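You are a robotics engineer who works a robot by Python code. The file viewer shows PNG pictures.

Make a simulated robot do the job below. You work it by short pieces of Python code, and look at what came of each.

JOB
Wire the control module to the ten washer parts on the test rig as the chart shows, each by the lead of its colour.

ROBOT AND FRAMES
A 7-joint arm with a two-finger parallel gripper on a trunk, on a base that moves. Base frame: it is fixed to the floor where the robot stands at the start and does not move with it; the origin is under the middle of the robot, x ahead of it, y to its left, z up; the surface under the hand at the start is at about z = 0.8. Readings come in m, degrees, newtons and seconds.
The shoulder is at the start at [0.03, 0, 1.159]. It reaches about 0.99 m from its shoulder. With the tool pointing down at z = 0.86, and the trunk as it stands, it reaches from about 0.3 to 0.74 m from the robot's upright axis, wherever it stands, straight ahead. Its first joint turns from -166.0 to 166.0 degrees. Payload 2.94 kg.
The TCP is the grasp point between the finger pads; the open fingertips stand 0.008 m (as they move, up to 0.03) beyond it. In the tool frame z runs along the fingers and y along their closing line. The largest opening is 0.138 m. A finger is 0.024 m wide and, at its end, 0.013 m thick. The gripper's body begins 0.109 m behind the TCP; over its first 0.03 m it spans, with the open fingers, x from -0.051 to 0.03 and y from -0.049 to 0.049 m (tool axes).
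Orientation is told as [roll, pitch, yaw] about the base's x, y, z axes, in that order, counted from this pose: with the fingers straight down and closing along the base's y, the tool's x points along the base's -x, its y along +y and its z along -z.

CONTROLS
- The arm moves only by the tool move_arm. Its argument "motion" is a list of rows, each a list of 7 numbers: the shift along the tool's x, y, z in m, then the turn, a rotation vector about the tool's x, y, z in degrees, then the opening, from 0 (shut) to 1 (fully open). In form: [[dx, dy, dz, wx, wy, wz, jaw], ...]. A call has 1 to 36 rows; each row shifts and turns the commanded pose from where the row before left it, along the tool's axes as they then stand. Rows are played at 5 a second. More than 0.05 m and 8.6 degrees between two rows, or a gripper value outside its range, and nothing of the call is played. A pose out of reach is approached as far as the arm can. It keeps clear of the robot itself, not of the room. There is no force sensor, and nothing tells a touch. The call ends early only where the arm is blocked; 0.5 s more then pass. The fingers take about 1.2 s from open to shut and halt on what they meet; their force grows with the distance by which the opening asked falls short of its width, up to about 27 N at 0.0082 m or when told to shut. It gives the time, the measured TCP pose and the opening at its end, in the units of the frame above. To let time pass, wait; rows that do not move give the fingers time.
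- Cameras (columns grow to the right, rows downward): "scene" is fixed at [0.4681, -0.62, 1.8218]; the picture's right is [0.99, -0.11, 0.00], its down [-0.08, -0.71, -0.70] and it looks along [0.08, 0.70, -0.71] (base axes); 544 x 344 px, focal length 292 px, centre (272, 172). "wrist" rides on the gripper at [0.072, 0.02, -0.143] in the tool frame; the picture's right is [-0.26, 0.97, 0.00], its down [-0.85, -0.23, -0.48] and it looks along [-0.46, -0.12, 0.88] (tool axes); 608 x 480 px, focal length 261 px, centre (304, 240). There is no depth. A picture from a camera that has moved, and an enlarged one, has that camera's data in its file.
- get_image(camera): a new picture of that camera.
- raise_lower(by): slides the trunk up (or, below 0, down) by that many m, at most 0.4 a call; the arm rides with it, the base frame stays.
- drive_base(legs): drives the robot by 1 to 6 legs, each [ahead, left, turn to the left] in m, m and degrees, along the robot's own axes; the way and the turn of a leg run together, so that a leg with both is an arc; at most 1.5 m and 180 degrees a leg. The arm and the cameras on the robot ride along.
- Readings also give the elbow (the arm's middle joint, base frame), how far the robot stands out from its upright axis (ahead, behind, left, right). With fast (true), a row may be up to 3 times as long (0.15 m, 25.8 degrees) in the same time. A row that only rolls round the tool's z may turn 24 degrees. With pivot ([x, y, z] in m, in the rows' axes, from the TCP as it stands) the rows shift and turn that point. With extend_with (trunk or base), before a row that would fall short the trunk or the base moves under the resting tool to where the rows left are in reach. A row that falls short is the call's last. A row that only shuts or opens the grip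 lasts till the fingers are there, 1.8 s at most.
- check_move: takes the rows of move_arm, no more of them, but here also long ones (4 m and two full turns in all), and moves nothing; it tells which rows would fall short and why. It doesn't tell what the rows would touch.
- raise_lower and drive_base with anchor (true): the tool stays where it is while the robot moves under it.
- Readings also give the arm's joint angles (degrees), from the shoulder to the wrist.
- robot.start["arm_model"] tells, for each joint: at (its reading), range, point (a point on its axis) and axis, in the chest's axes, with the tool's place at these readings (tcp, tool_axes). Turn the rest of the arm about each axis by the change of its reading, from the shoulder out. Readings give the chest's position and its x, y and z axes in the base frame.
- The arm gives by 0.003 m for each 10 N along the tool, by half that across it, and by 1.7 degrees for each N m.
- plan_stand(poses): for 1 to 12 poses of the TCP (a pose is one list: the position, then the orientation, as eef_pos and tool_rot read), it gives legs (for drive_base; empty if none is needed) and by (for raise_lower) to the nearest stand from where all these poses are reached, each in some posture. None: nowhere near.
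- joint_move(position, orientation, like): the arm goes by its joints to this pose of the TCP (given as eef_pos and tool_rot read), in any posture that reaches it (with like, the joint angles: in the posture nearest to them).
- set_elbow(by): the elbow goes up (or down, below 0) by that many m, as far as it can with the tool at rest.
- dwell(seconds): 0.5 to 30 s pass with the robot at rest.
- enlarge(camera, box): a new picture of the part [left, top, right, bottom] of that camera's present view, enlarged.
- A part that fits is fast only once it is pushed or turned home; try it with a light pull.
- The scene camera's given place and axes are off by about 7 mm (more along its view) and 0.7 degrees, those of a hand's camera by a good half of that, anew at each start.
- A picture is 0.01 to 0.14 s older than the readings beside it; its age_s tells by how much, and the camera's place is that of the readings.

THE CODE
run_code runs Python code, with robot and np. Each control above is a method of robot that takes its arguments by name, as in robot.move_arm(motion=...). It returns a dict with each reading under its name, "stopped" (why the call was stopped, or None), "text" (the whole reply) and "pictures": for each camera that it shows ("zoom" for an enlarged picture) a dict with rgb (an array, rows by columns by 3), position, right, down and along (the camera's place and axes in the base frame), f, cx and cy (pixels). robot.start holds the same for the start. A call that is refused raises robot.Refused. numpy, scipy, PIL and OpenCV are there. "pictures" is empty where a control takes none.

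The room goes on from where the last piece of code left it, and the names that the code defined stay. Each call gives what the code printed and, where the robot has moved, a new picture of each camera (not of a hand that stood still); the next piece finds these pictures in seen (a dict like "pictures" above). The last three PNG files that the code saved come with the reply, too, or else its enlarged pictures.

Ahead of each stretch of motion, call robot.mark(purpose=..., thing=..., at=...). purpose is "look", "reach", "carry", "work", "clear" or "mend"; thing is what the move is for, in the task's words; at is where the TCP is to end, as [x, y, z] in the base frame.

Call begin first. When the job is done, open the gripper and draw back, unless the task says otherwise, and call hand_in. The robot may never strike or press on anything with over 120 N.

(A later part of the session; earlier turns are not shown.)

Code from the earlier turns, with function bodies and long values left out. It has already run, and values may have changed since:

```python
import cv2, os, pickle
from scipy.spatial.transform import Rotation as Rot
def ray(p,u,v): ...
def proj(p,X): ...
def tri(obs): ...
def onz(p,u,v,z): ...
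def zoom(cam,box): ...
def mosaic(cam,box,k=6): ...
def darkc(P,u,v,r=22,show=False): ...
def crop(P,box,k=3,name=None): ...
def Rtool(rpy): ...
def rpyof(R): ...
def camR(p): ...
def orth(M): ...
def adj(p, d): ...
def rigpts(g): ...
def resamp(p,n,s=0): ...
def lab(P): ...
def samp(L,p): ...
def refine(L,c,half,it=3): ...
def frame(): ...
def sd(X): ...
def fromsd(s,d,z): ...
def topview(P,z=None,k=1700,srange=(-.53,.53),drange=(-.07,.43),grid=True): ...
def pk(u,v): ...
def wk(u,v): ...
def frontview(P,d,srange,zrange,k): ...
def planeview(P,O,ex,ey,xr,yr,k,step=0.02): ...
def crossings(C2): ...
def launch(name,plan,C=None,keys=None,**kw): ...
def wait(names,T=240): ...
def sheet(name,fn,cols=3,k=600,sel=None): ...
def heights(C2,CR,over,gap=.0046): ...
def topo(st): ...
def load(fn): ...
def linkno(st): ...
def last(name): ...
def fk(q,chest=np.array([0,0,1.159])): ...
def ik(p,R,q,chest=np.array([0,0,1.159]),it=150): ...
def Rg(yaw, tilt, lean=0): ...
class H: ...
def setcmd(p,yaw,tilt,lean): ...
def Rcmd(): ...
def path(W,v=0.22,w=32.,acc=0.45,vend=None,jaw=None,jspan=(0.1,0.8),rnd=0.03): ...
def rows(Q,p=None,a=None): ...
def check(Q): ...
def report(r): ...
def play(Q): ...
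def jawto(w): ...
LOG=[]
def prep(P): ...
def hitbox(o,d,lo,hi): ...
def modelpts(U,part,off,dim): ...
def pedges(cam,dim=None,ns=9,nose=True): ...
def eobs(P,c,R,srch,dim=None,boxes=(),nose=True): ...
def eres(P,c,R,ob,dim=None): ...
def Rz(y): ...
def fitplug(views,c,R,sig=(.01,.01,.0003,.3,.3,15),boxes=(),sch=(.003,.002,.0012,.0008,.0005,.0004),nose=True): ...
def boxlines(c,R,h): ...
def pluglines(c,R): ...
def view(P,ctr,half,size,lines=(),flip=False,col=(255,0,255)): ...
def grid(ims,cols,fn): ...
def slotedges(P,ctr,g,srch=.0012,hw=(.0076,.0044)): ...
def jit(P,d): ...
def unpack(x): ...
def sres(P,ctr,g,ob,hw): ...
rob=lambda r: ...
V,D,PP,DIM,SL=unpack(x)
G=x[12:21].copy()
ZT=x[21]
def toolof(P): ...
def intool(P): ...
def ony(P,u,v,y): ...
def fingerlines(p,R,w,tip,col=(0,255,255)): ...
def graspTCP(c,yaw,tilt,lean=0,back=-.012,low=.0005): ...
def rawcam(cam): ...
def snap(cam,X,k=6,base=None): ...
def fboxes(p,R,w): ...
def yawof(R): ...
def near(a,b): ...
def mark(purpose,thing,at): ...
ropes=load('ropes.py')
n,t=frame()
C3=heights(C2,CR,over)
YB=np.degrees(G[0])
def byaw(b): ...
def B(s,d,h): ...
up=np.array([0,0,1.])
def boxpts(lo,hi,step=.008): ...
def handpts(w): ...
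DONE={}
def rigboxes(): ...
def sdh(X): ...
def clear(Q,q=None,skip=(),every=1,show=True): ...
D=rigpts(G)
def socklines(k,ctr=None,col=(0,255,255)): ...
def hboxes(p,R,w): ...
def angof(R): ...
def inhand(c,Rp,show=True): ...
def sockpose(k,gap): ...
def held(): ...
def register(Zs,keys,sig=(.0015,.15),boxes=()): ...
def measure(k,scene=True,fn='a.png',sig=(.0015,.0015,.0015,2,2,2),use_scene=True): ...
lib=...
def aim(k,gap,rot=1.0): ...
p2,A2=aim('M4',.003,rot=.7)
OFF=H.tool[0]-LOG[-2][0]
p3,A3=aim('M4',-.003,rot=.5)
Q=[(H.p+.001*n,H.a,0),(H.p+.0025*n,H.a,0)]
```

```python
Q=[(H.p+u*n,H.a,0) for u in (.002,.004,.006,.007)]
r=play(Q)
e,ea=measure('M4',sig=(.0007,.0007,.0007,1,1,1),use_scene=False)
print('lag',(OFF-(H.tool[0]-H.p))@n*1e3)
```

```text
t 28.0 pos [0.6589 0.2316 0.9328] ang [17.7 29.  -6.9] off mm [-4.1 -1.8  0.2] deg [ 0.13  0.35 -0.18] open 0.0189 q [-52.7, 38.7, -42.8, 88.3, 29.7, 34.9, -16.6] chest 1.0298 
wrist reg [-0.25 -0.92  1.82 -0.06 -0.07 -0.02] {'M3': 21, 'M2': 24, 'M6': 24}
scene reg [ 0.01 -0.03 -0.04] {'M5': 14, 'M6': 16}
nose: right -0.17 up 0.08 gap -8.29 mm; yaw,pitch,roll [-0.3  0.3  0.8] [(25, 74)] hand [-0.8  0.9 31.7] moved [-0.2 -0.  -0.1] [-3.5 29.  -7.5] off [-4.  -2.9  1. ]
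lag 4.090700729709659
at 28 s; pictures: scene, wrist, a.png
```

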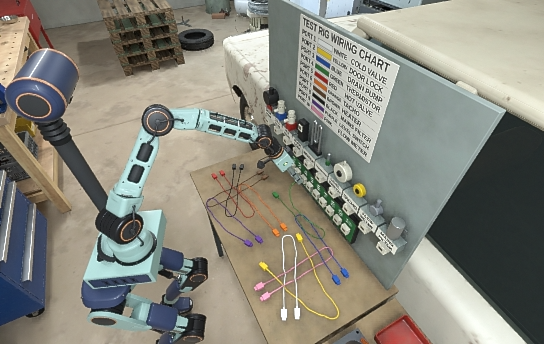

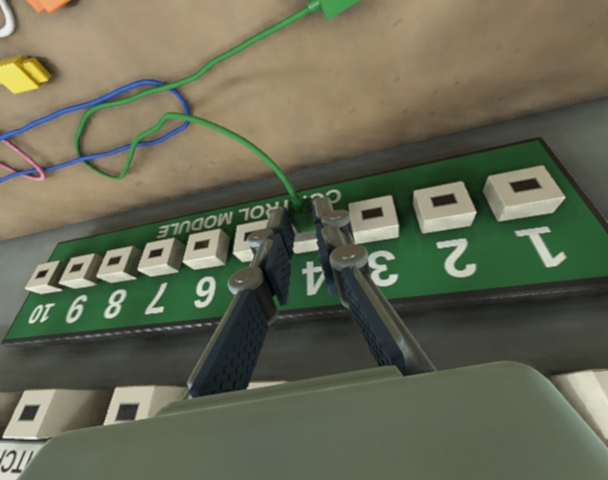

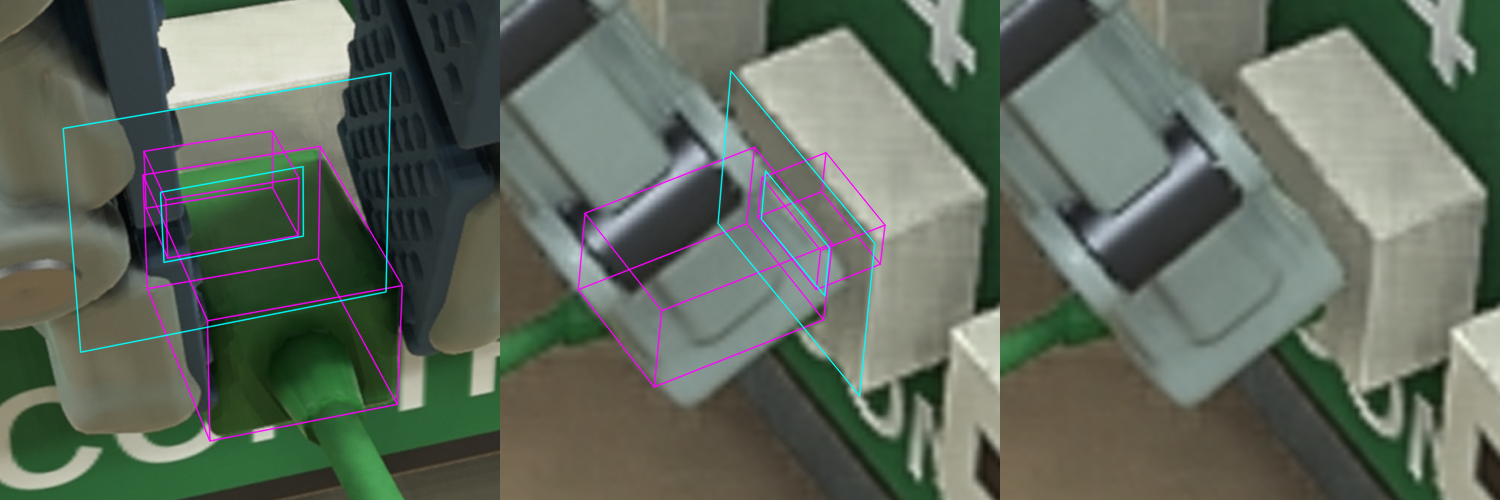

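```python
pb=H.tool[0].copy()
r=play([(H.p+u*n,H.a,0) for u in (.001,.002)])
e,ea=measure('M4',sig=(.0005,.0005,.0005,.7,.7,.7),use_scene=False)
print('lag',(OFF-(H.tool[0]-H.p))@n*1e3,'tool advanced',(H.tool[0]-pb)@n*1e3)
```

```text
t 28.7 pos [0.6608 0.2323 0.9328] ang [17.7 29.  -6.9] off mm [-4.7 -1.5 -0.3] deg [-0.18  0.66 -0.27] open 0.0189 q [-52.4, 39.0, -42.8, 87.7, 29.6, 35.6, -16.6] chest 1.0294 
wrist reg [ 0.07  0.1  -0.89  0.02 -0.04 -0.06] {'M3': 24, 'M2': 24, 'M6': 24}
scene reg [ 0.01 -0.03 -0.05] {'M5': 14, 'M6': 16}
nose: right -0.19 up 0.15 gap -8.97 mm; yaw,pitch,roll [-0.3  0.3  1. ] [(29, 74)] hand [-0.8  1.  31.7] moved [-0.  0. -0.] [-3.4 28.7 -7.7] off [-5.1 -3.3  1.2]
lag 5.253384117995634 tool advanced 0.8373166117140559
at 29 s; pictures: scene, wrist, a.png
```

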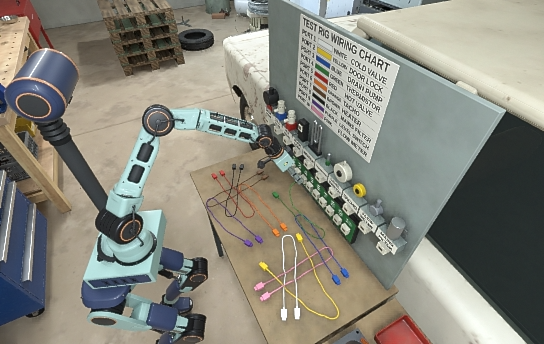

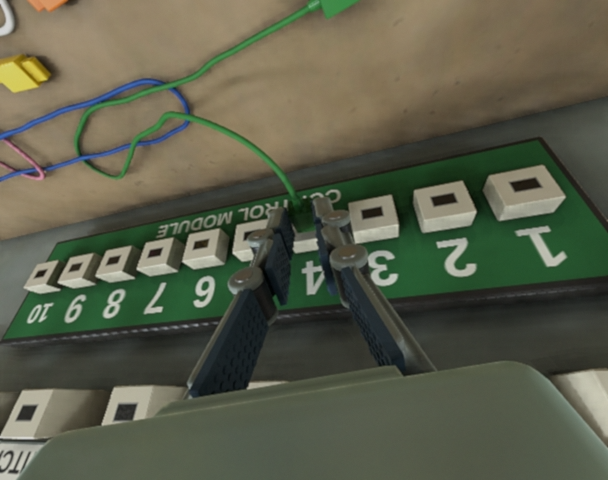

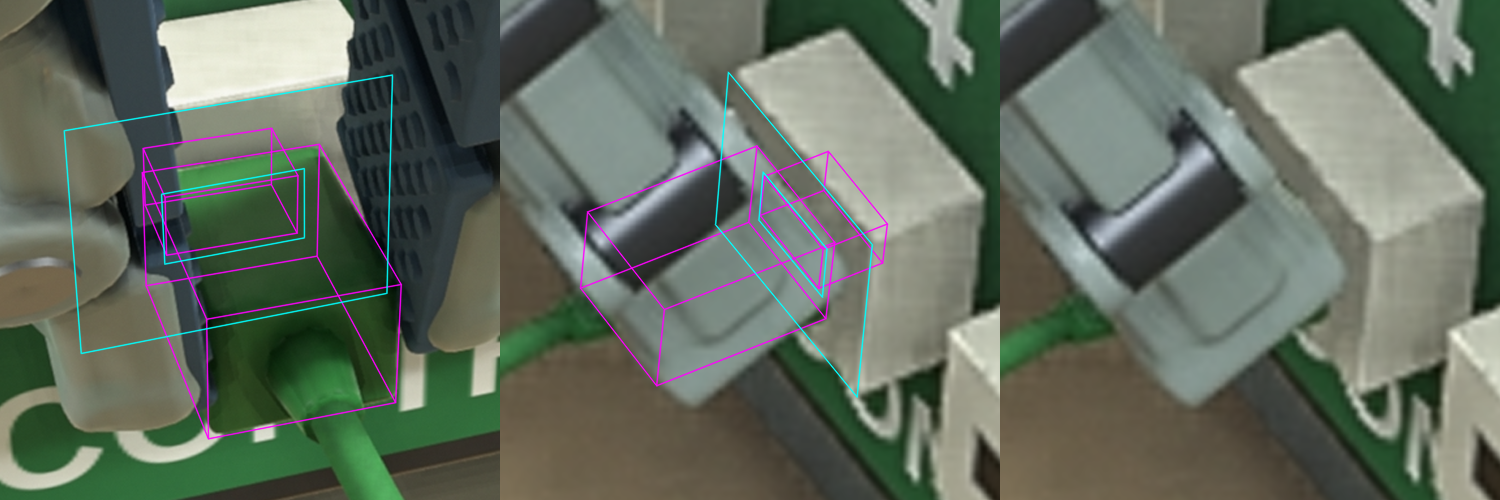

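```python
pb=H.tool[0].copy()
r=play([(H.p-u*n,H.a,0) for u in (.003,.0055,.0065)])
e,ea=measure('M4',sig=(.0005,.0005,.0005,.7,.7,.7),use_scene=False)
print('lag',(OFF-(H.tool[0]-H.p))@n*1e3,'tool advanced',(H.tool[0]-pb)@n*1e3)
```

```text
t 29.5 pos [0.6547 0.2299 0.9328] ang [17.7 29.  -6.9] off mm [ 1.   0.8 -0.7] deg [ 0.15 -0.17  0.03] open 0.0189 q [-52.9, 38.2, -42.8, 89.1, 29.5, 33.9, -16.8] chest 1.0295 
wrist reg [ 0.17  1.14 -1.06  0.02 -0.04  0.03] {'M3': 24, 'M2': 24, 'M6': 24}
scene reg [ 0.01 -0.03 -0.05] {'M5': 14, 'M6': 16}
nose: right -0.26 up 0.31 gap -9.00 mm; yaw,pitch,roll [-0.3 -0.6  0.6] [(28, 74)] hand [-0.8  1.  31.6] moved [-0.  0. -0.] [-3.4 28.6 -7.6] off [ 0.6 -1.   0.7]
lag -0.8748743453607926 tool advanced -0.371741536643529
at 30 s; pictures: scene, wrist, a.png
```

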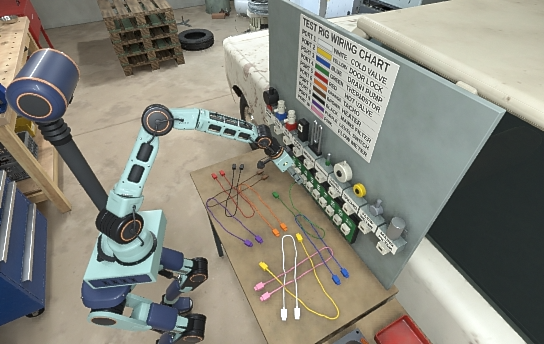

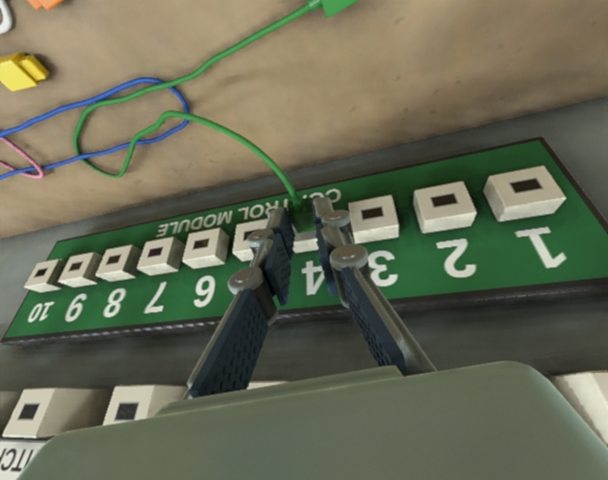

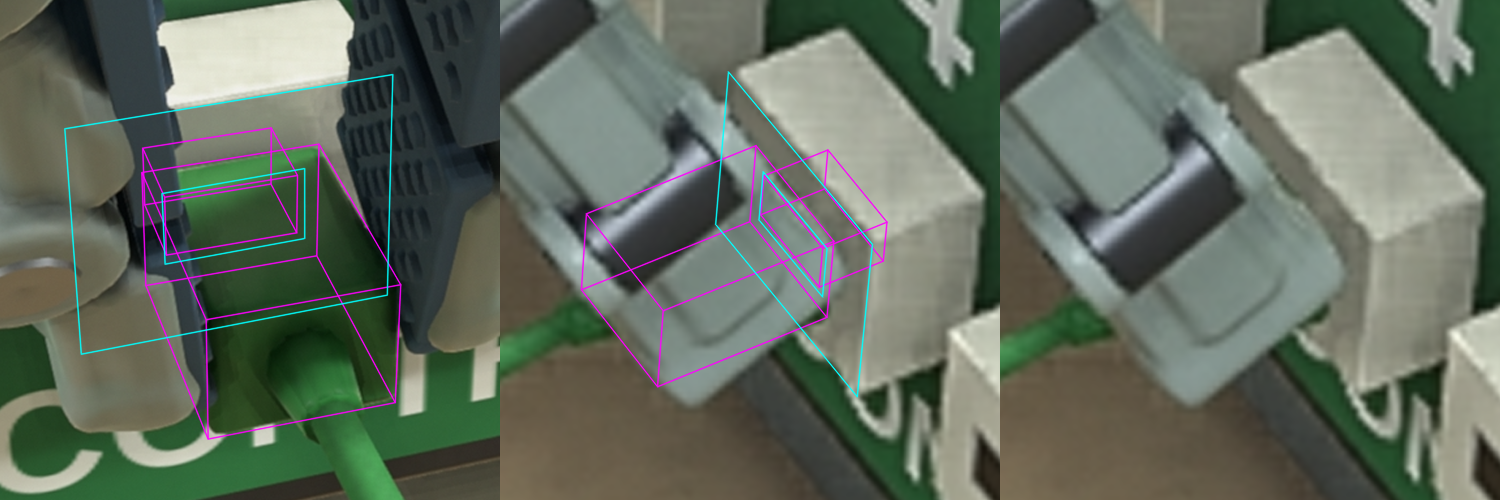

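```python
DONE['M4']='green'
OFF=np.array([0.,-.001,.0005])
c,Rp=PP['green1'];A=(yawof(Rp),25,0);g=graspTCP(c,*A)-OFF;Rr=Rg(*A);pre=g-.04*Rr[:,2]
for ln in (0,-3): clear([(graspTCP(c,A[0],25,ln),(A[0],25,ln),.03/.138)],q=[-10,50,0,70,30,60,-120])
mark('clear','green lead plug in port 4',H.p-.03*Rcmd()[:,2])
play([(H.p+.001*n,H.a,.028/.138),(H.p+.001*n,H.a,.028/.138),(H.p+.001*n,H.a,.028/.138)])
Q=path([(H.p-.03*Rcmd()[:,2]-.015*n,H.a),(pre-.05*Rr[:,2]-.045*n-.025*t,(A[0]-35,25,0)),(pre-.025*Rr[:,2]-.008*n,A),(pre,A)],v=.18,w=38,jaw=.031/.138,rnd=.03)
best,qs=clear(Q[2:])
assert min(v[0] for v in best.values())>.005
mark('reach','green lead, second plug',g)
r=play(Q)
Wz=snap('wrist',c);p,R=Wz['tool']
c,Rp,inl=fitplug([Wz],c,Rp,sig=(.003,.003,.0002,.5,1,5),boxes=hboxes(p,R,.031),sch=(.002,.0012,.0008,.0005,.0004));print(c-PP['green1'][0],Rot.from_matrix(Rp).as_euler('ZYX',degrees=True),inl,p-H.p)
home=lambda k:(D[k]-n*DIM[0]/2,Rz(YB))
Z4=snap('wrist',D['M4']-.012*n);S4=snap('scene',D['M4'])
grid([view(Wz,c,.03,500,pluglines(c,Rp)),view(Z4,D['M4']-.008*n,.025,500,flip=True),view(S4,D['M4']-.008*n,.03,500)],3,'a.png')
```

```text
clear: finger:12(bootM4,0) body:21(bootM4,0) table:118(cam,0) cam:78(M6,0) flange:37(P5,0) wrist:21(P5,0) forearm:29(P6,0) | n 1 q_end [ -11.   51.    2.   70.   24.   69. -118.    0.] maxerr 0.0 q7 -118.0 -118.0
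clear: finger:17(bootM4,0) body:26(bootM4,0) table:116(cam,0) cam:84(M6,0) flange:48(P5,0) wrist:33(P5,0) forearm:41(P6,0) | n 1 q_end [ -11.   49.    2.   74.   26.   65. -121.    0.] maxerr 0.0 q7 -121.0 -121.0
t 30.2 pos [0.6557 0.2303 0.9328] ang [17.7 29.  -6.9] off mm [ 0.   0.  -0.5] deg [ 0.06 -0.42 -0.07] open 0.0284 q [-52.9, 38.1, -42.7, 89.3, 29.6, 33.5, -16.9] chest 1.0295 
clear: finger:14(bootM4,14) body:25(P5,14) table:153(cam,14) cam:66(P6,14) flange:36(P5,14) wrist:27(parts,14) forearm:27(parts,14) | n 15 q_end [ -10.   49.    3.   66.   23.   74. -117.    0.] maxerr 0.0 q7 -117.0 -9.0
t 34.2 pos [0.5867 0.2199 0.8704] ang [119.9  25.    0. ] off mm [ 0.1 -0.6  0.1] deg [-0.    0.21  0.09] open 0.0307 q [-15.4, 49.9, -8.0, 66.0, 30.5, 76.1, -120.8] chest 1.0296 
[ 0.0016 -0.0002 -0.    ] [120.3624   0.0614  -0.2892] [(68, 77)] [ 0.0015 -0.0014 -0.0006]
at 34 s; pictures: scene, wrist, a.png
```

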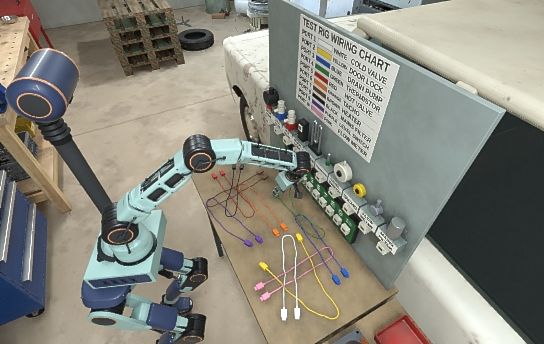

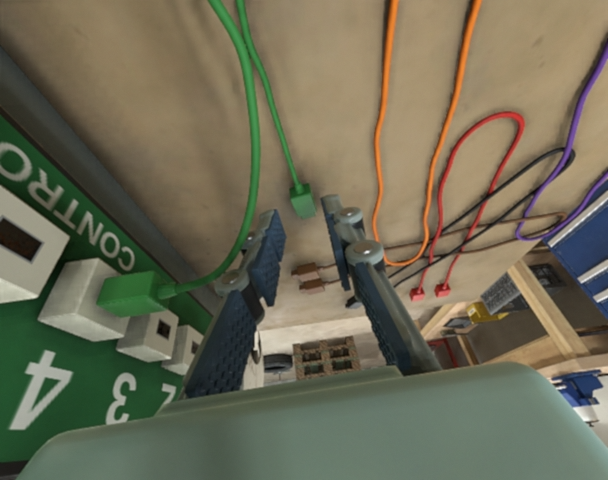

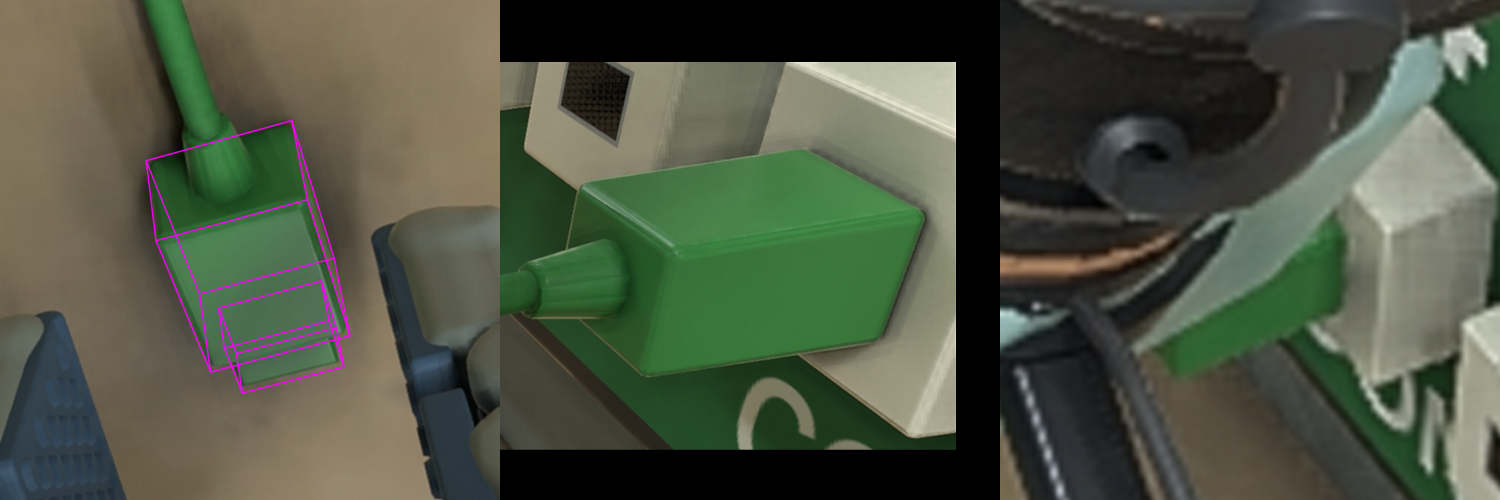

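```python
Zs,xx,info=register([Z4,snap('wrist',D['M5']),snap('wrist',D['M3'])],['M5','M3','M2']);print(xx.round(2),info)
cc,RR_,inl=fitplug([Zs[0]],*home('M4'),sig=(.001,.001,.001,1,1,1),nose=False,sch=(.0012,.0008,.0005,.0003,.0002))
e=cc-home('M4')[0];print('seated offset: right %.2f up %.2f out %.2f'%(e@t*1e3,e[2]*1e3,-e@n*1e3),inl)
im1=view(Zs[0],D['M4']-.012*n,.022,450,pluglines(cc,RR_)[:12]+socklines('M4'),flip=True)
lib=r'''
def descend(c,A,p,low=.0005,back=-.012):
    g=graspTCP(c,*A,low=low,back=back)-(p-H.p);Rr=Rg(*A)
    Q=path([(g-.022*Rr[:,2],A),(g,A)],v=.08,acc=.2,vend=(.008,.03),rnd=.015);best,qs=clear(Q,show=False)
    assert min(v[0] for v in best.values())>.004,best
    return play(Q+[(Q[-1][0],Q[-1][1],Q[-1][2]),(Q[-1][0],Q[-1][1],0.)])
def inhand2(c,Rp):
    "the plug as it lay on the table is the prior; sideways it goes to the middle of the pads"
    Wz=snap('wrist',c);p,R=Wz['tool'];w=H.r['opening']
    c=c+(p-H.p-H.preoff);c=c-R[:,1]*(R[:,1]@(c-p)-.0004)
    c2,Rp2,inl=fitplug([Wz],c,Rp,sig=(.0004,.0004,.0002,1.5,.6,1.5),boxes=hboxes(p,R,w),sch=(.0015,.001,.0008,.0005,.0004))
    H.hc,H.hR=R.T@(c2-p),R.T@Rp2;H.hview=view(Wz,c2,.02,450,pluglines(c2,Rp2))
    print('in hand',(H.hc*1000).round(1),'prior',(R.T@(c-p)*1e3).round(1),'yaw,tilt,lean',angof(H.hR.T).round(1),inl)
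'''
exec(lib);open('lib8.py','w').write(lib)
H.preoff=p-H.p
r=descend(c,(yawof(Rp),25,0),p)
inhand2(c,Rp)
grid([im1,H.hview],2,'a.png')
```

```text
[-1.22 -0.6   0.55  0.11  0.    0.03] {'M3': 24, 'M5': 12, 'M2': 15}
seated offset: right 0.46 up 0.04 out 0.08 [(31, 59)]
t 36.2 pos [0.5784 0.2348 0.8352] ang [120.4  25.    0. ] off mm [ 0.4 -0.5 -0.4] deg [-0.09  0.16  0.12] open 0.0179 q [-16.4, 51.7, -6.9, 68.6, 30.8, 71.6, -121.7] chest 1.0296 
in hand [-1.6  0.  29.4] prior [-1.4  0.4 29.4] yaw,tilt,lean [-0.1 25.2  0.3] [(30, 76)]
at 36 s; pictures: scene, wrist, a.png
```

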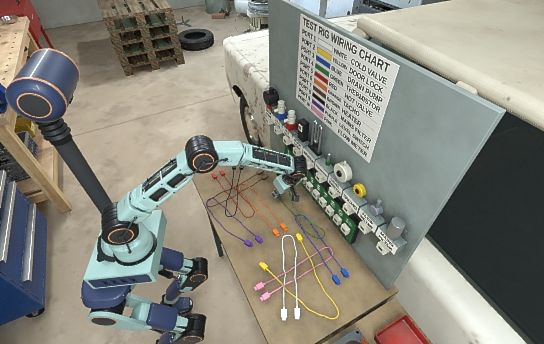

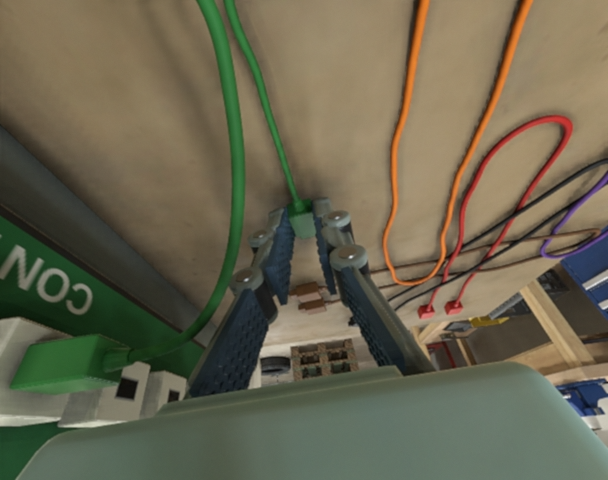

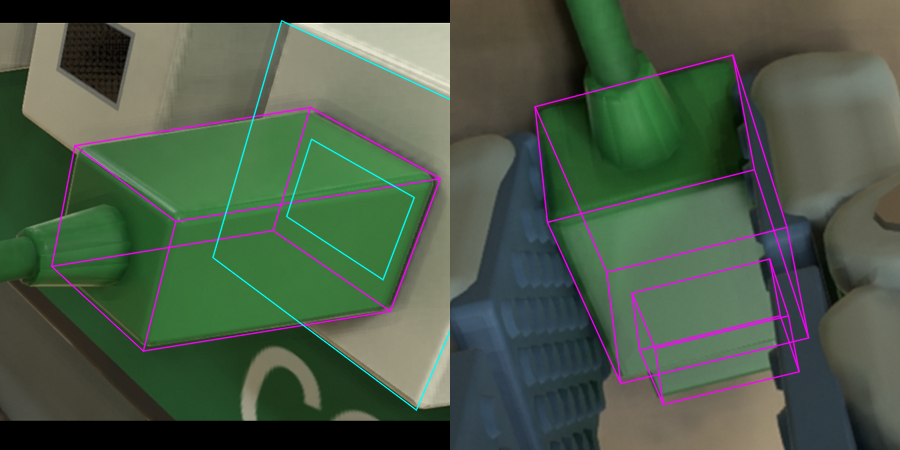

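```python
p1,A1=sockpose('P6',.008)
Q=path([(H.p+.04*up-.02*n+.01*t,H.a+[-4,0,0]),(p1-.075*n-.04*t-.06*up,A1+[45,0,0]),(p1-.03*n,A1+[4,0,0]),(p1,A1)],v=.18,w=38,vend=(.012,.04),rnd=.04);best,qs=clear(Q)
mark('carry','green lead plug to THERMISTOR',p1)
r=play(Q)
e,ea=measure('P6',sig=(.0008,.0008,.0008,1,1,1))
```

```text
clear: finger:16(bootM4,0) body:30(bootM4,0) table:126(cam,0) cam:82(P6,0) flange:40(P5,0) wrist:26(P5,0) forearm:33(parts,0) | n 17 q_end [ -8.  27.  -1.  75.   8.  54. -17.   0.] maxerr 0.0 q7 -118.0 -17.0
t 40.1 pos [0.6746 0.1112 1.0516] ang [21.2 25.2  0.3] off mm [-0.3 -1.5 -0.6] deg [0.03 0.14 0.01] open 0.0179 q [-29.3, 29.8, -33.9, 75.3, 29.0, 57.4, -29.8] chest 1.0292 
wrist reg [-0.25  0.44  0.17 -0.   -0.05  0.02] {'P6': 5, 'P5': 24, 'P7': 9, 'P4': 24, 'P8': 24}
scene reg [-0.02  0.02 -0.04] {'P6': 18, 'P7': 18}
nose: right 0.68 up -0.58 gap 8.87 mm; yaw,pitch,roll [-0.3 -0.3 -0.1] [(23, 76), (2, 78)] hand [-1.6 -0.1 29.6] moved [ 0.1 -0.2  0.2] [ 0.1 24.9  0.4] off [-0.7 -1.7  0. ]
at 40 s; pictures: scene, wrist, a.png
```

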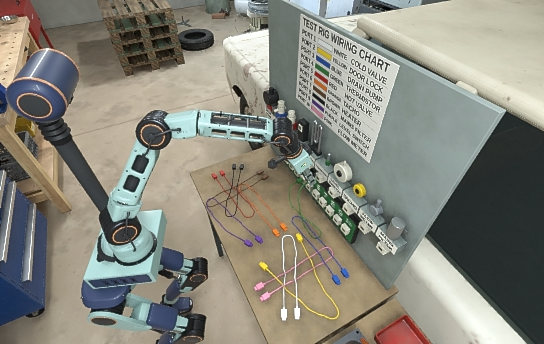

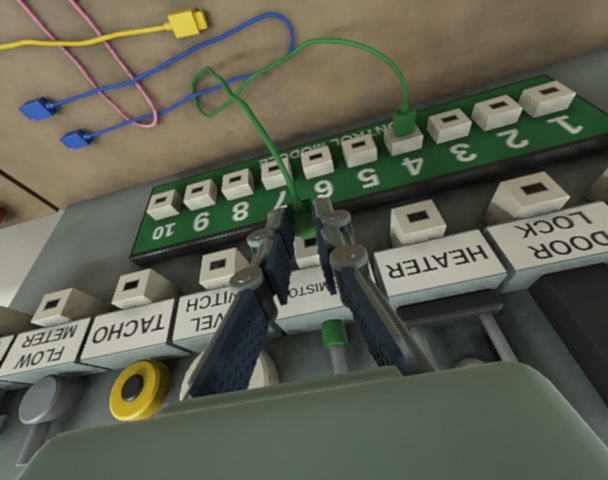

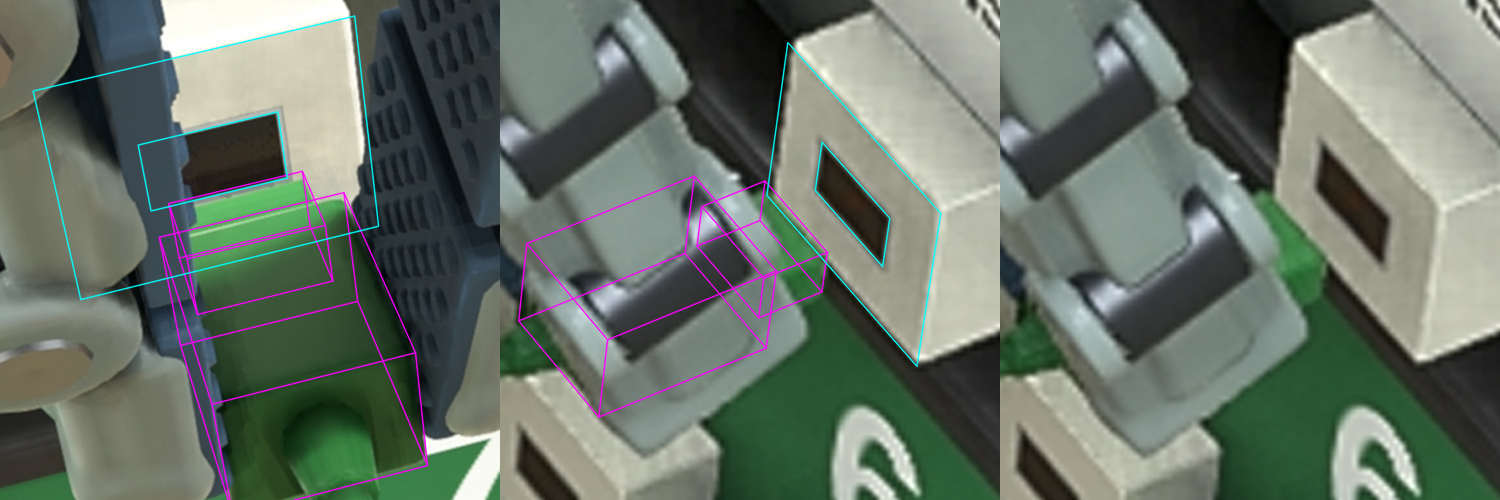

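```python
lib=r'''
def insert(k,what,bias=(-.0001,.0001)):
    n,t=frame();off0=H.tool[0]-H.p;p0,A=aim(k,0,rot=.7);p0=p0+t*bias[0]+up*bias[1]
    gap=-(H.plug[0]+H.plug[1][:,0]*(DIM[0]/2+DIM[3])-D[k])@n
    mark('work',what,p0+.009*n)
    steps=[u for u in (-.008,-.005,-.003,-.001) if -u<gap-.0015]+[.001,.003,.0055]
    play([(p0+u*n,A,0) for u in steps])
    e,ea=measure(k,sig=(.0005,.0005,.0005,.8,.8,.8),scene=False,fn='b.png');lag=(off0-(H.tool[0]-H.p))@n;print('  lag %.1f'%(lag*1e3))
    if e@n<.0018: raise RuntimeError('did not enter')
    H.off0=off0
    return seat(k,e@n,lag)
def seat(k,depth,lag,press=.0053):
    n,t=frame();go=DIM[3]-depth-lag+press;p0=H.p.copy();N=max(2,int(np.ceil(go/.003)))
    play([(p0+n*go*(i+1)/N,H.a,0) for i in range(N)]+[(p0+n*go,H.a,0)]+[(p0+n*(go-u),H.a,0) for u in (.0035,press+.0011)])
    e,ea=measure(k,sig=(.0005,.0005,.0005,.8,.8,.8),use_scene=False);print('  pull lag %.1f'%((H.off0-(H.tool[0]-H.p))@n*1e3))
    return e@n
'''
exec(lib);open('lib9.py','w').write(lib)
d=insert('P6','green lead plug into THERMISTOR')
os.remove('b.png')
```

```text
t 41.7 pos [0.6878 0.117  1.0524] ang [21.4 25.   0.4] off mm [-1.5 -1.4 -0.5] deg [-0.08  0.21 -0.2 ] open 0.0179 q [-28.1, 32.3, -33.4, 71.0, 29.4, 59.7, -28.9] chest 1.0301 
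wrist reg [ 0.17  0.82 -0.8   0.05 -0.04  0.02] {'P5': 24, 'P7': 24, 'P4': 24, 'P8': 24}
nose: right -0.09 up 0.67 gap -2.90 mm; yaw,pitch,roll [-0.2  0.3  0.2] [(16, 76)] hand [-1.5 -0.2 29.7] moved [ 0.  -0.   0.1] [ 0.1 25.   0.2] off [-3.  -2.5  0.8]
  lag 2.5
t 43.0 pos [0.6902 0.1179 1.0524] ang [21.4 25.   0.4] off mm [-0.3 -0.7  0.6] deg [ 0.06 -0.16 -0.2 ] open 0.0179 q [-27.8, 32.8, -33.1, 70.3, 29.6, 59.3, -28.8] chest 1.0301 
wrist reg [ 0.41 -0.14  0.59 -0.06 -0.08  0.07] {'P5': 24, 'P7': 24, 'P4': 24, 'P8': 24}
scene reg [-0.04 -0.01 -0.03] {'P7': 18}
nose: right -0.15 up 0.70 gap -8.59 mm; yaw,pitch,roll [-0.1 -0.4  0. ] [(19, 76)] hand [-1.5 -0.1 29.6] moved [ 0.1  0.  -0. ] [ 0.1 24.8  0.3] off [-0.2 -1.4  0.5]
  pull lag -0.5
at 43 s; pictures: scene, wrist, a.png
```

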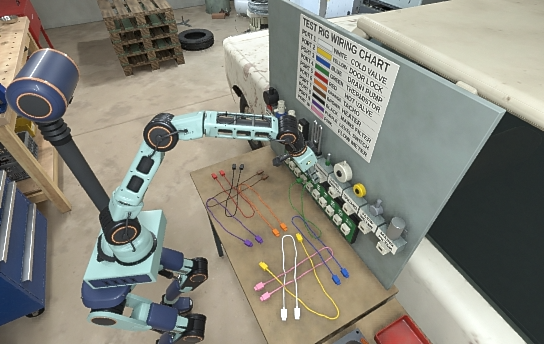

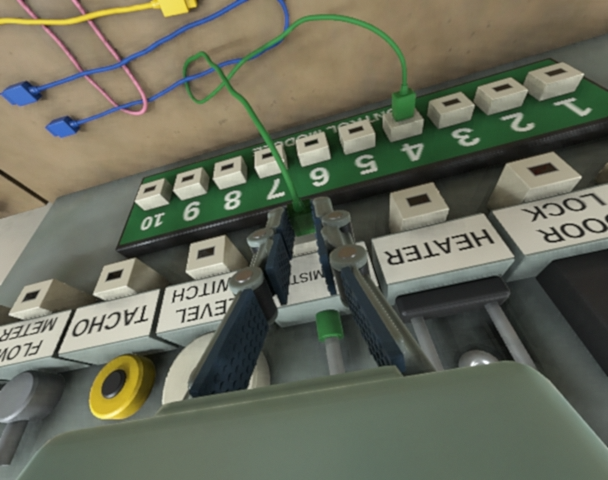

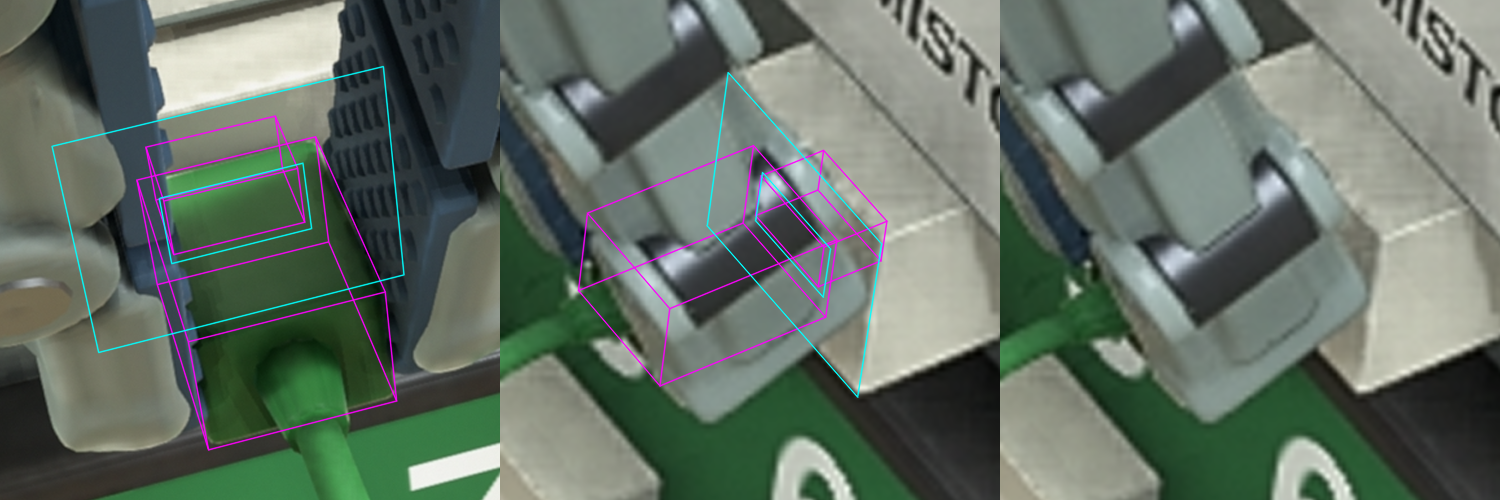

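```python
lib=r'''
def sideboard(bs):
    return near(byaw(bs),0)
def release(what,wd=.027):
    mark('clear',what,H.p-.03*Rcmd()[:,2]);n,t=frame()
    p=H.p+.0008*n;play([(p,H.a,wd/.138)]*2)
def reachpath(c,A,via=(),wd=.031,back=.04,low=.0005,out=(.03,.015),v=.2):
    n,t=frame();g=graspTCP(c,*A,low=low)-OFF;Rr=Rg(*A);pre=g-back*Rr[:,2]
    W=[(H.p-out[0]*Rcmd()[:,2]-out[1]*n,H.a)]+list(via)+[(pre-.035*Rr[:,2],A),(pre,A)]
    return path(W,v=v,w=40,jaw=wd/.138,jspan=(.25,.7),rnd=[.02]+[.06]*len(via)+[.03]),g
def look(c,Rp,sig=(.003,.003,.0002,.5,.7,5),sch=(.002,.0012,.0008,.0005,.0004),fn='a.png',extra=()):
    Wz=snap('wrist',c);p,R=Wz['tool'];c0=c
    c,Rp,inl=fitplug([Wz],c,Rp,sig=sig,boxes=hboxes(p,R,H.r['opening']),sch=sch);H.preoff=p-H.p;H.lp=p
    print('plug moved',((c-c0)*1e3).round(1),'h %.1f'%((c[2]-ZT)*1e3),Rot.from_matrix(Rp).as_euler('ZYX',degrees=True).round(1),inl)
    H.lview=view(Wz,c,.032,450,pluglines(c,Rp));H.Wz=Wz
    if fn: grid([H.lview]+list(extra),1+len(extra),fn)
    return c,Rp,inl[0][0]/inl[0][1]
def seatview(k,size=450):
    n,t=frame();S=snap('scene',D[k]);return view(S,D[k]-.01*n,.028,size)
'''
exec(lib);open('lib10.py','w').write(lib)
DONE['P6']='green';OFF=np.array([-.0002,-.0012,.0003])
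c,Rp=PP['blue1'];A=(yawof(Rp),30,0)
release('green lead plug in THERMISTOR')
Q,g=reachpath(c,A,via=[(B(.17,.15,.22),(-15,28,0))]);best,qs=clear(Q[2:])
assert min(v[0] for v in best.values())>.005
mark('reach','blue lead plug',g);r=play(Q)
c,Rp,f=look(c,Rp,extra=[seatview('M4'),seatview('P6')])
```

```text
t 44.0 pos [0.6909 0.1182 1.0524] ang [21.4 25.   0.4] off mm [ 0.6 -0.7  0.6] deg [-0.07 -0.32 -0.28] open 0.0274 q [-27.8, 32.9, -33.1, 70.1, 29.6, 59.3, -28.8] chest 1.0294 
clear: finger:19(bootP6,0) body:45(P8,12) table:139(cam,12) cam:60(P7,11) flange:57(P8,12) wrist:51(P7,12) forearm:55(parts,12) | n 13 q_end [ -0.  52.  -2.  64. -32.  56.  82.   0.] maxerr 0.0 q7 -12.0 82.0
t 47.5 pos [ 0.717  -0.1362  0.8687] ang [-67.2  30.    0. ] off mm [-1.  -1.  -0.3] deg [ 0.23 -0.28 -0.04] open 0.031 q [-25.8, 64.8, -58.8, 64.3, 29.6, 54.8, 50.4] chest 1.029 
plug moved [ 1.1 -0.8  0. ] h 6.7 [-60.7  -0.2   0.2] [(20, 76)]
at 47 s; pictures: scene, wrist, a.png
```

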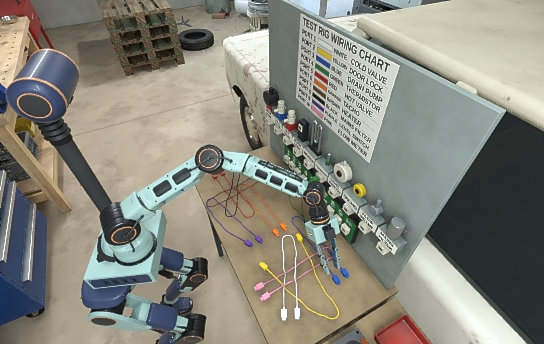

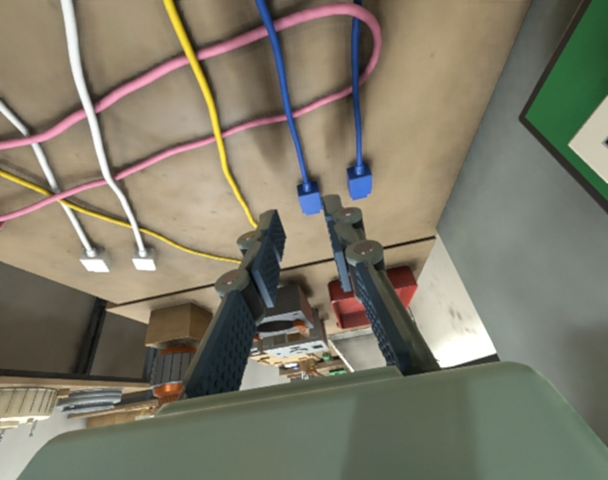

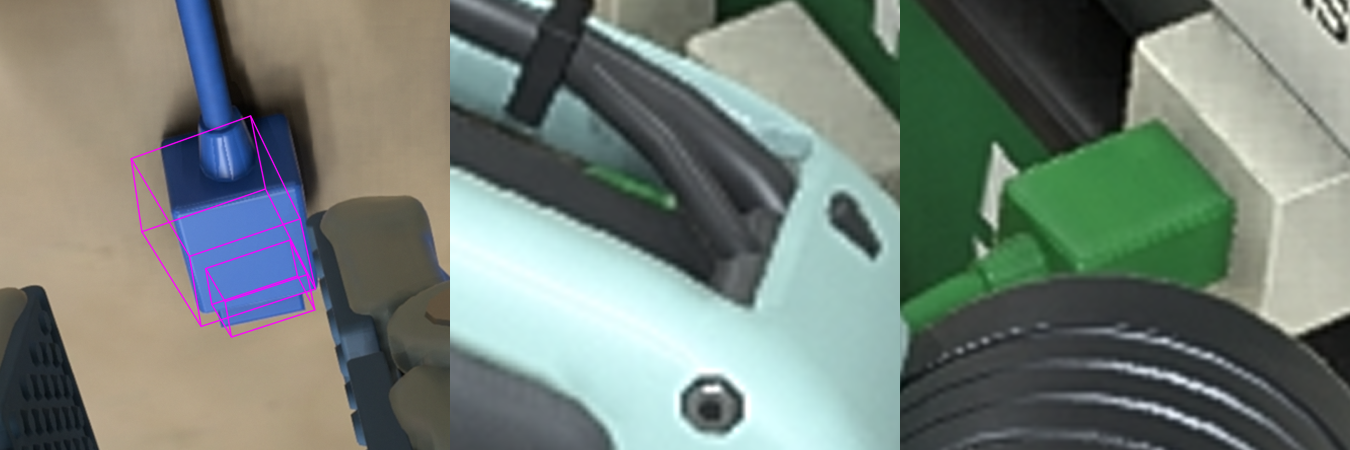

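```python
lib=r'''
def escore(P,c,R,boxes):
    "mean colour contrast along the model's visible edges"
    U,part,off,tan,sil=pedges(R.T@(P['position']-c));X=c+modelpts(U,part,off,DIM)@R.T;ok=np.ones(len(X),bool)
    for (bp,bR,lo,hi) in boxes: ok&=~hitbox((X-bp)@bR,(P['position']-X)@bR,lo,hi)
    return X[ok],(tan@R.T)[ok],sil[ok],len(X)
def coarse(P,c,Rp,boxes,rng=.012,dyaw=(-12,-6,0,6,12),step=.001,dz=(0,)):
    L=prep(P);px=P['f']/np.linalg.norm(c-P['position'])*1e-3;out=[]
    Lb=cv2.GaussianBlur(L,(0,0),max(1,px*.35))*np.array([.5,1,1],np.float32);gx=cv2.Sobel(Lb,cv2.CV_32F,1,0)/8;gy=cv2.Sobel(Lb,cv2.CV_32F,0,1)/8
    a=np.arange(-rng,rng+1e-6,step);S=np.stack(np.meshgrid(a,a,dz,indexing='ij'),-1).reshape(-1,3)
    for dy in dyaw:
        R=Rz(dy)@Rp;X,T,sil,N=escore(P,c,R,());uv=proj(P,X);tt=proj(P,X+1e-4*T)-uv;tt/=np.linalg.norm(tt,axis=1)[:,None]
        q=proj(P,X[None]+S[:,None]);i=np.clip(q[...,1].astype(int),0,L.shape[0]-1);j=np.clip(q[...,0].astype(int),0,L.shape[1]-1)
        g=np.linalg.norm(-gx[i,j]*tt[:,1,None]+gy[i,j]*tt[:,0,None],axis=2);g2=np.linalg.norm(gx[i,j]*tt[:,0,None]+gy[i,j]*tt[:,1,None],axis=2)
        sc=(np.sqrt(np.maximum(g-2*g2,0))*np.where(sil,1,.6)).mean(1)
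        for m in np.argsort(-sc)[:2]: out.append((sc[m],c+S[m],R))
    out.sort(key=lambda o:-o[0]);return out
def look(c,Rp,sig=(.003,.003,.0002,.5,.7,5),fn='a.png',extra=(),rng=.01,dyaw=(-12,-6,0,6,12),dz=(0,)):
    Wz=snap('wrist',c);p,R=Wz['tool'];c0=c;bx=hboxes(p,R,H.r['opening']);res=[]
    for sc,c1,R1 in coarse(Wz,c,Rp,bx,rng,dyaw,dz=dz)[:4]: res.append(fitplug([Wz],c1,R1,sig=sig,boxes=bx,sch=(.0012,.0008,.0005,.0004)))
    c,Rp,inl=max(res,key=lambda r:r[2][0][0]);H.preoff=p-H.p;H.lp=p
    print('plug moved',((c-c0)*1e3).round(1),'h %.1f'%((c[2]-ZT)*1e3),Rot.from_matrix(Rp).as_euler('ZYX',degrees=True).round(1),inl)
    H.lview=view(Wz,c,.032,450,pluglines(c,Rp));H.Wz=Wz
    if fn: grid([H.lview]+list(extra),1+len(extra),fn)
    return c,Rp,inl[0][0]/inl[0][1]
'''
exec(lib);open('lib11.py','w').write(lib)
c,Rp,f=look(*PP['blue1'],fn=None)
Sz=snap('scene',c)
grid([H.lview,view(Sz,c,.05,450,pluglines(c,Rp)+pluglines(*PP['blue2']))],2,'a.png')
```

```text
plug moved [3.1 0.9 0.1] h 6.8 [-71.3  -0.1   0. ] [(39, 58)]
at 47 s; pictures: a.png
```

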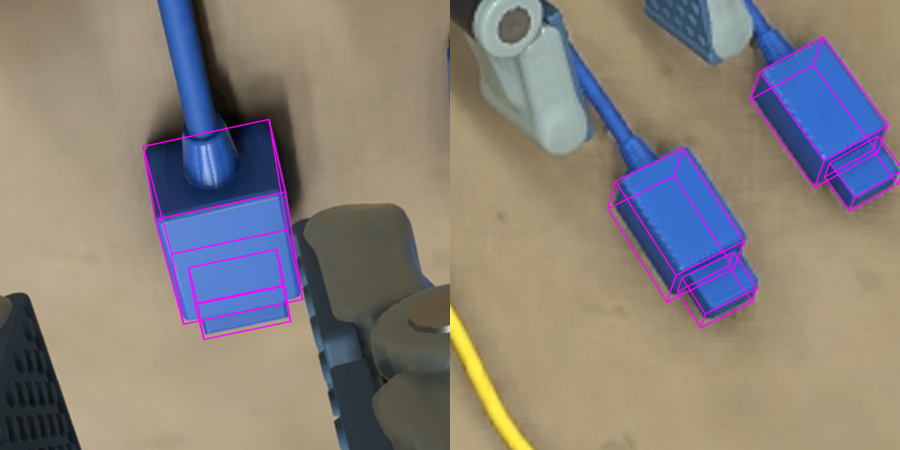

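```python
r=descend(c,(yawof(Rp),30,0),H.lp);inhand2(c,Rp)
import copy
SM=ropes.Sim(C3)
SM.move('yellow2',(0.118,0.123),yaw=174,via=[(0.135,.125,.07)],h=.07)
SM.move('green2','M',via=[(-.13,.115,.08)],h=.03)
SM.move('green1','P',via=[(0,.11,.165)],h=.04)
def trial(S,*a,**k):
    S=copy.deepcopy(S);T=S.move(*a,**k);return S,ropes.draw(S.state(),f'{a[0]} T{T*10:.2f}',k=600)
ims=[ropes.draw(SM.state(),'now',k=600)]
for via in ([(.2,.14,.17),(0,.17,.17)],[(.2,.14,.22),(0,.17,.24),(-.15,.14,.14)]): ims.append(trial(SM,'blue1','M',via=via)[1])
grid(ims,3,'a.png')
```

```text
t 49.6 pos [ 0.7312 -0.1523  0.8344] ang [-71.3  30.    0. ] off mm [-1.   0.2 -1.7] deg [-0.    0.   -0.07] open 0.0177 q [-21.0, 70.8, -58.1, 55.8, 30.3, 57.6, 56.2] chest 1.029 
in hand [-2.1  0.4 30.7] prior [-1.6  0.4 30.6] yaw,tilt,lean [ 0.1 30.   0.6] [(23, 73)]
at 50 s; pictures: scene, wrist, a.png
```

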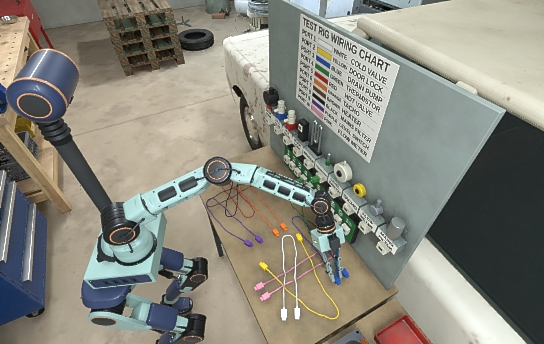

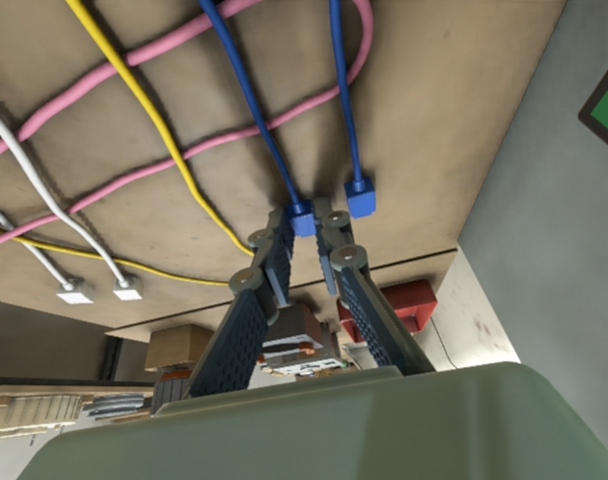

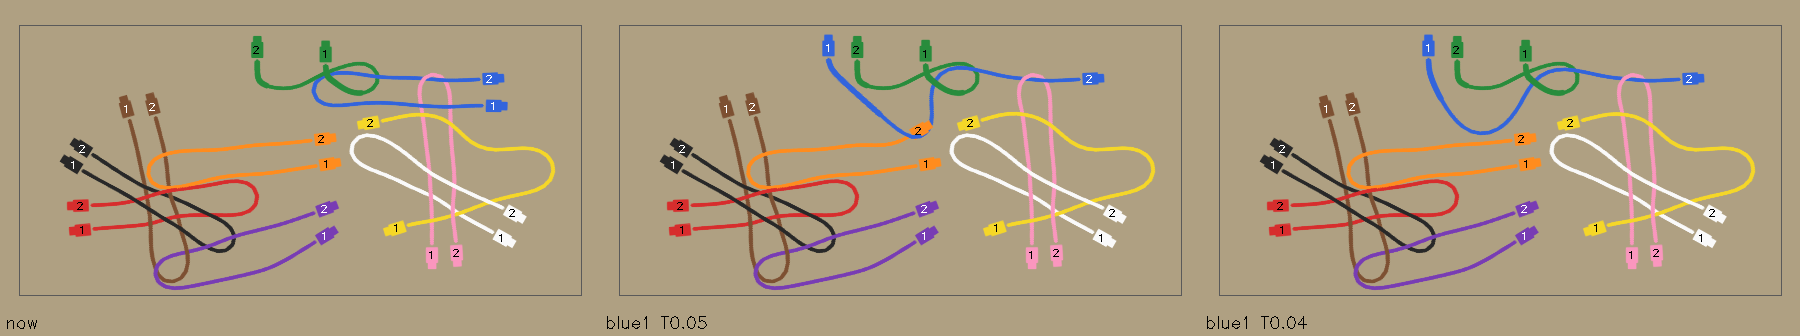

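```python
lib=r'''
def carrypath(k,vias,lift=(0,0,.05),gap=.008,v=.2,app=.035):
    """vias: (s,d,h,share of the turn) for the plug"""
    n,t=frame();p1,A1=sockpose(k,gap);W=[(H.p+lift[0]*t-lift[1]*n+lift[2]*up,H.a)]
    for s,d,h,u in vias:
        A=H.a+(A1-H.a)*u;W.append((B(s,d,h)-Rg(*A)@H.hc,A))
    W+=[(p1-app*n,A1),(p1,A1)]
    return path(W,v=v,w=40,vend=(.012,.045),rnd=[.03]+[.08]*len(vias)+[.025]),p1
def carry(k,what,vias,minc=.005,sig=(.0008,.0008,.0008,1,1,1),**kw):
    Q,p1=carrypath(k,vias,**kw);best,qs=clear(Q,skip=(k,))
    assert min(v[0] for v in best.values())>minc and qs[:,7].max()<2
    mark('carry',what,p1);play(Q);return measure(k,sig=sig)
'''
exec(lib);open('lib12.py','w').write(lib)
SM.move('blue1','M',via=[(.2,.14,.22),(0,.17,.24),(-.14,.14,.14)])
e,ea=carry('M3','blue lead plug to port 3',[(.2,.14,.22,.3),(0,.17,.24,.8),(-.14,.14,.14,1)])
```

```text
clear: finger:18(plugM4,21) body:32(P8,1) table:113(cam,0) cam:50(M9,0) flange:42(P8,0) wrist:26(P8,0) forearm:36(P8,0) | n 22 q_end [-24.  28.   1.  95.  -3.  27.   6.   0.] maxerr 0.0 q7 6.0 80.0
t 54.3 pos [0.6227 0.2641 0.9315] ang [21.3 30.   0.6] off mm [-0.2  0.9 -1. ] deg [-0.1   0.15  0.04] open 0.0177 q [-50.8, 32.8, -36.2, 94.7, 35.6, 31.4, -23.3] chest 1.0293 
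wrist reg [-0.02  0.73 -0.12 -0.02 -0.04 -0.  ] {'M2': 8, 'M1': 24, 'M5': 24}
scene reg [ 0.09 -0.02 -0.03] {'M3': 14, 'M2': 14, 'M5': 14}
nose: right -0.57 up 0.66 gap 8.46 mm; yaw,pitch,roll [-0.8 -0.4  0.3] [(20, 73), (12, 78)] hand [-2.4 -0.4 31. ] moved [-0.2 -0.8  0.3] [ 0.9 29.5  0.3] off [-1.5  0.1  1. ]
at 55 s; pictures: scene, wrist, a.png
```

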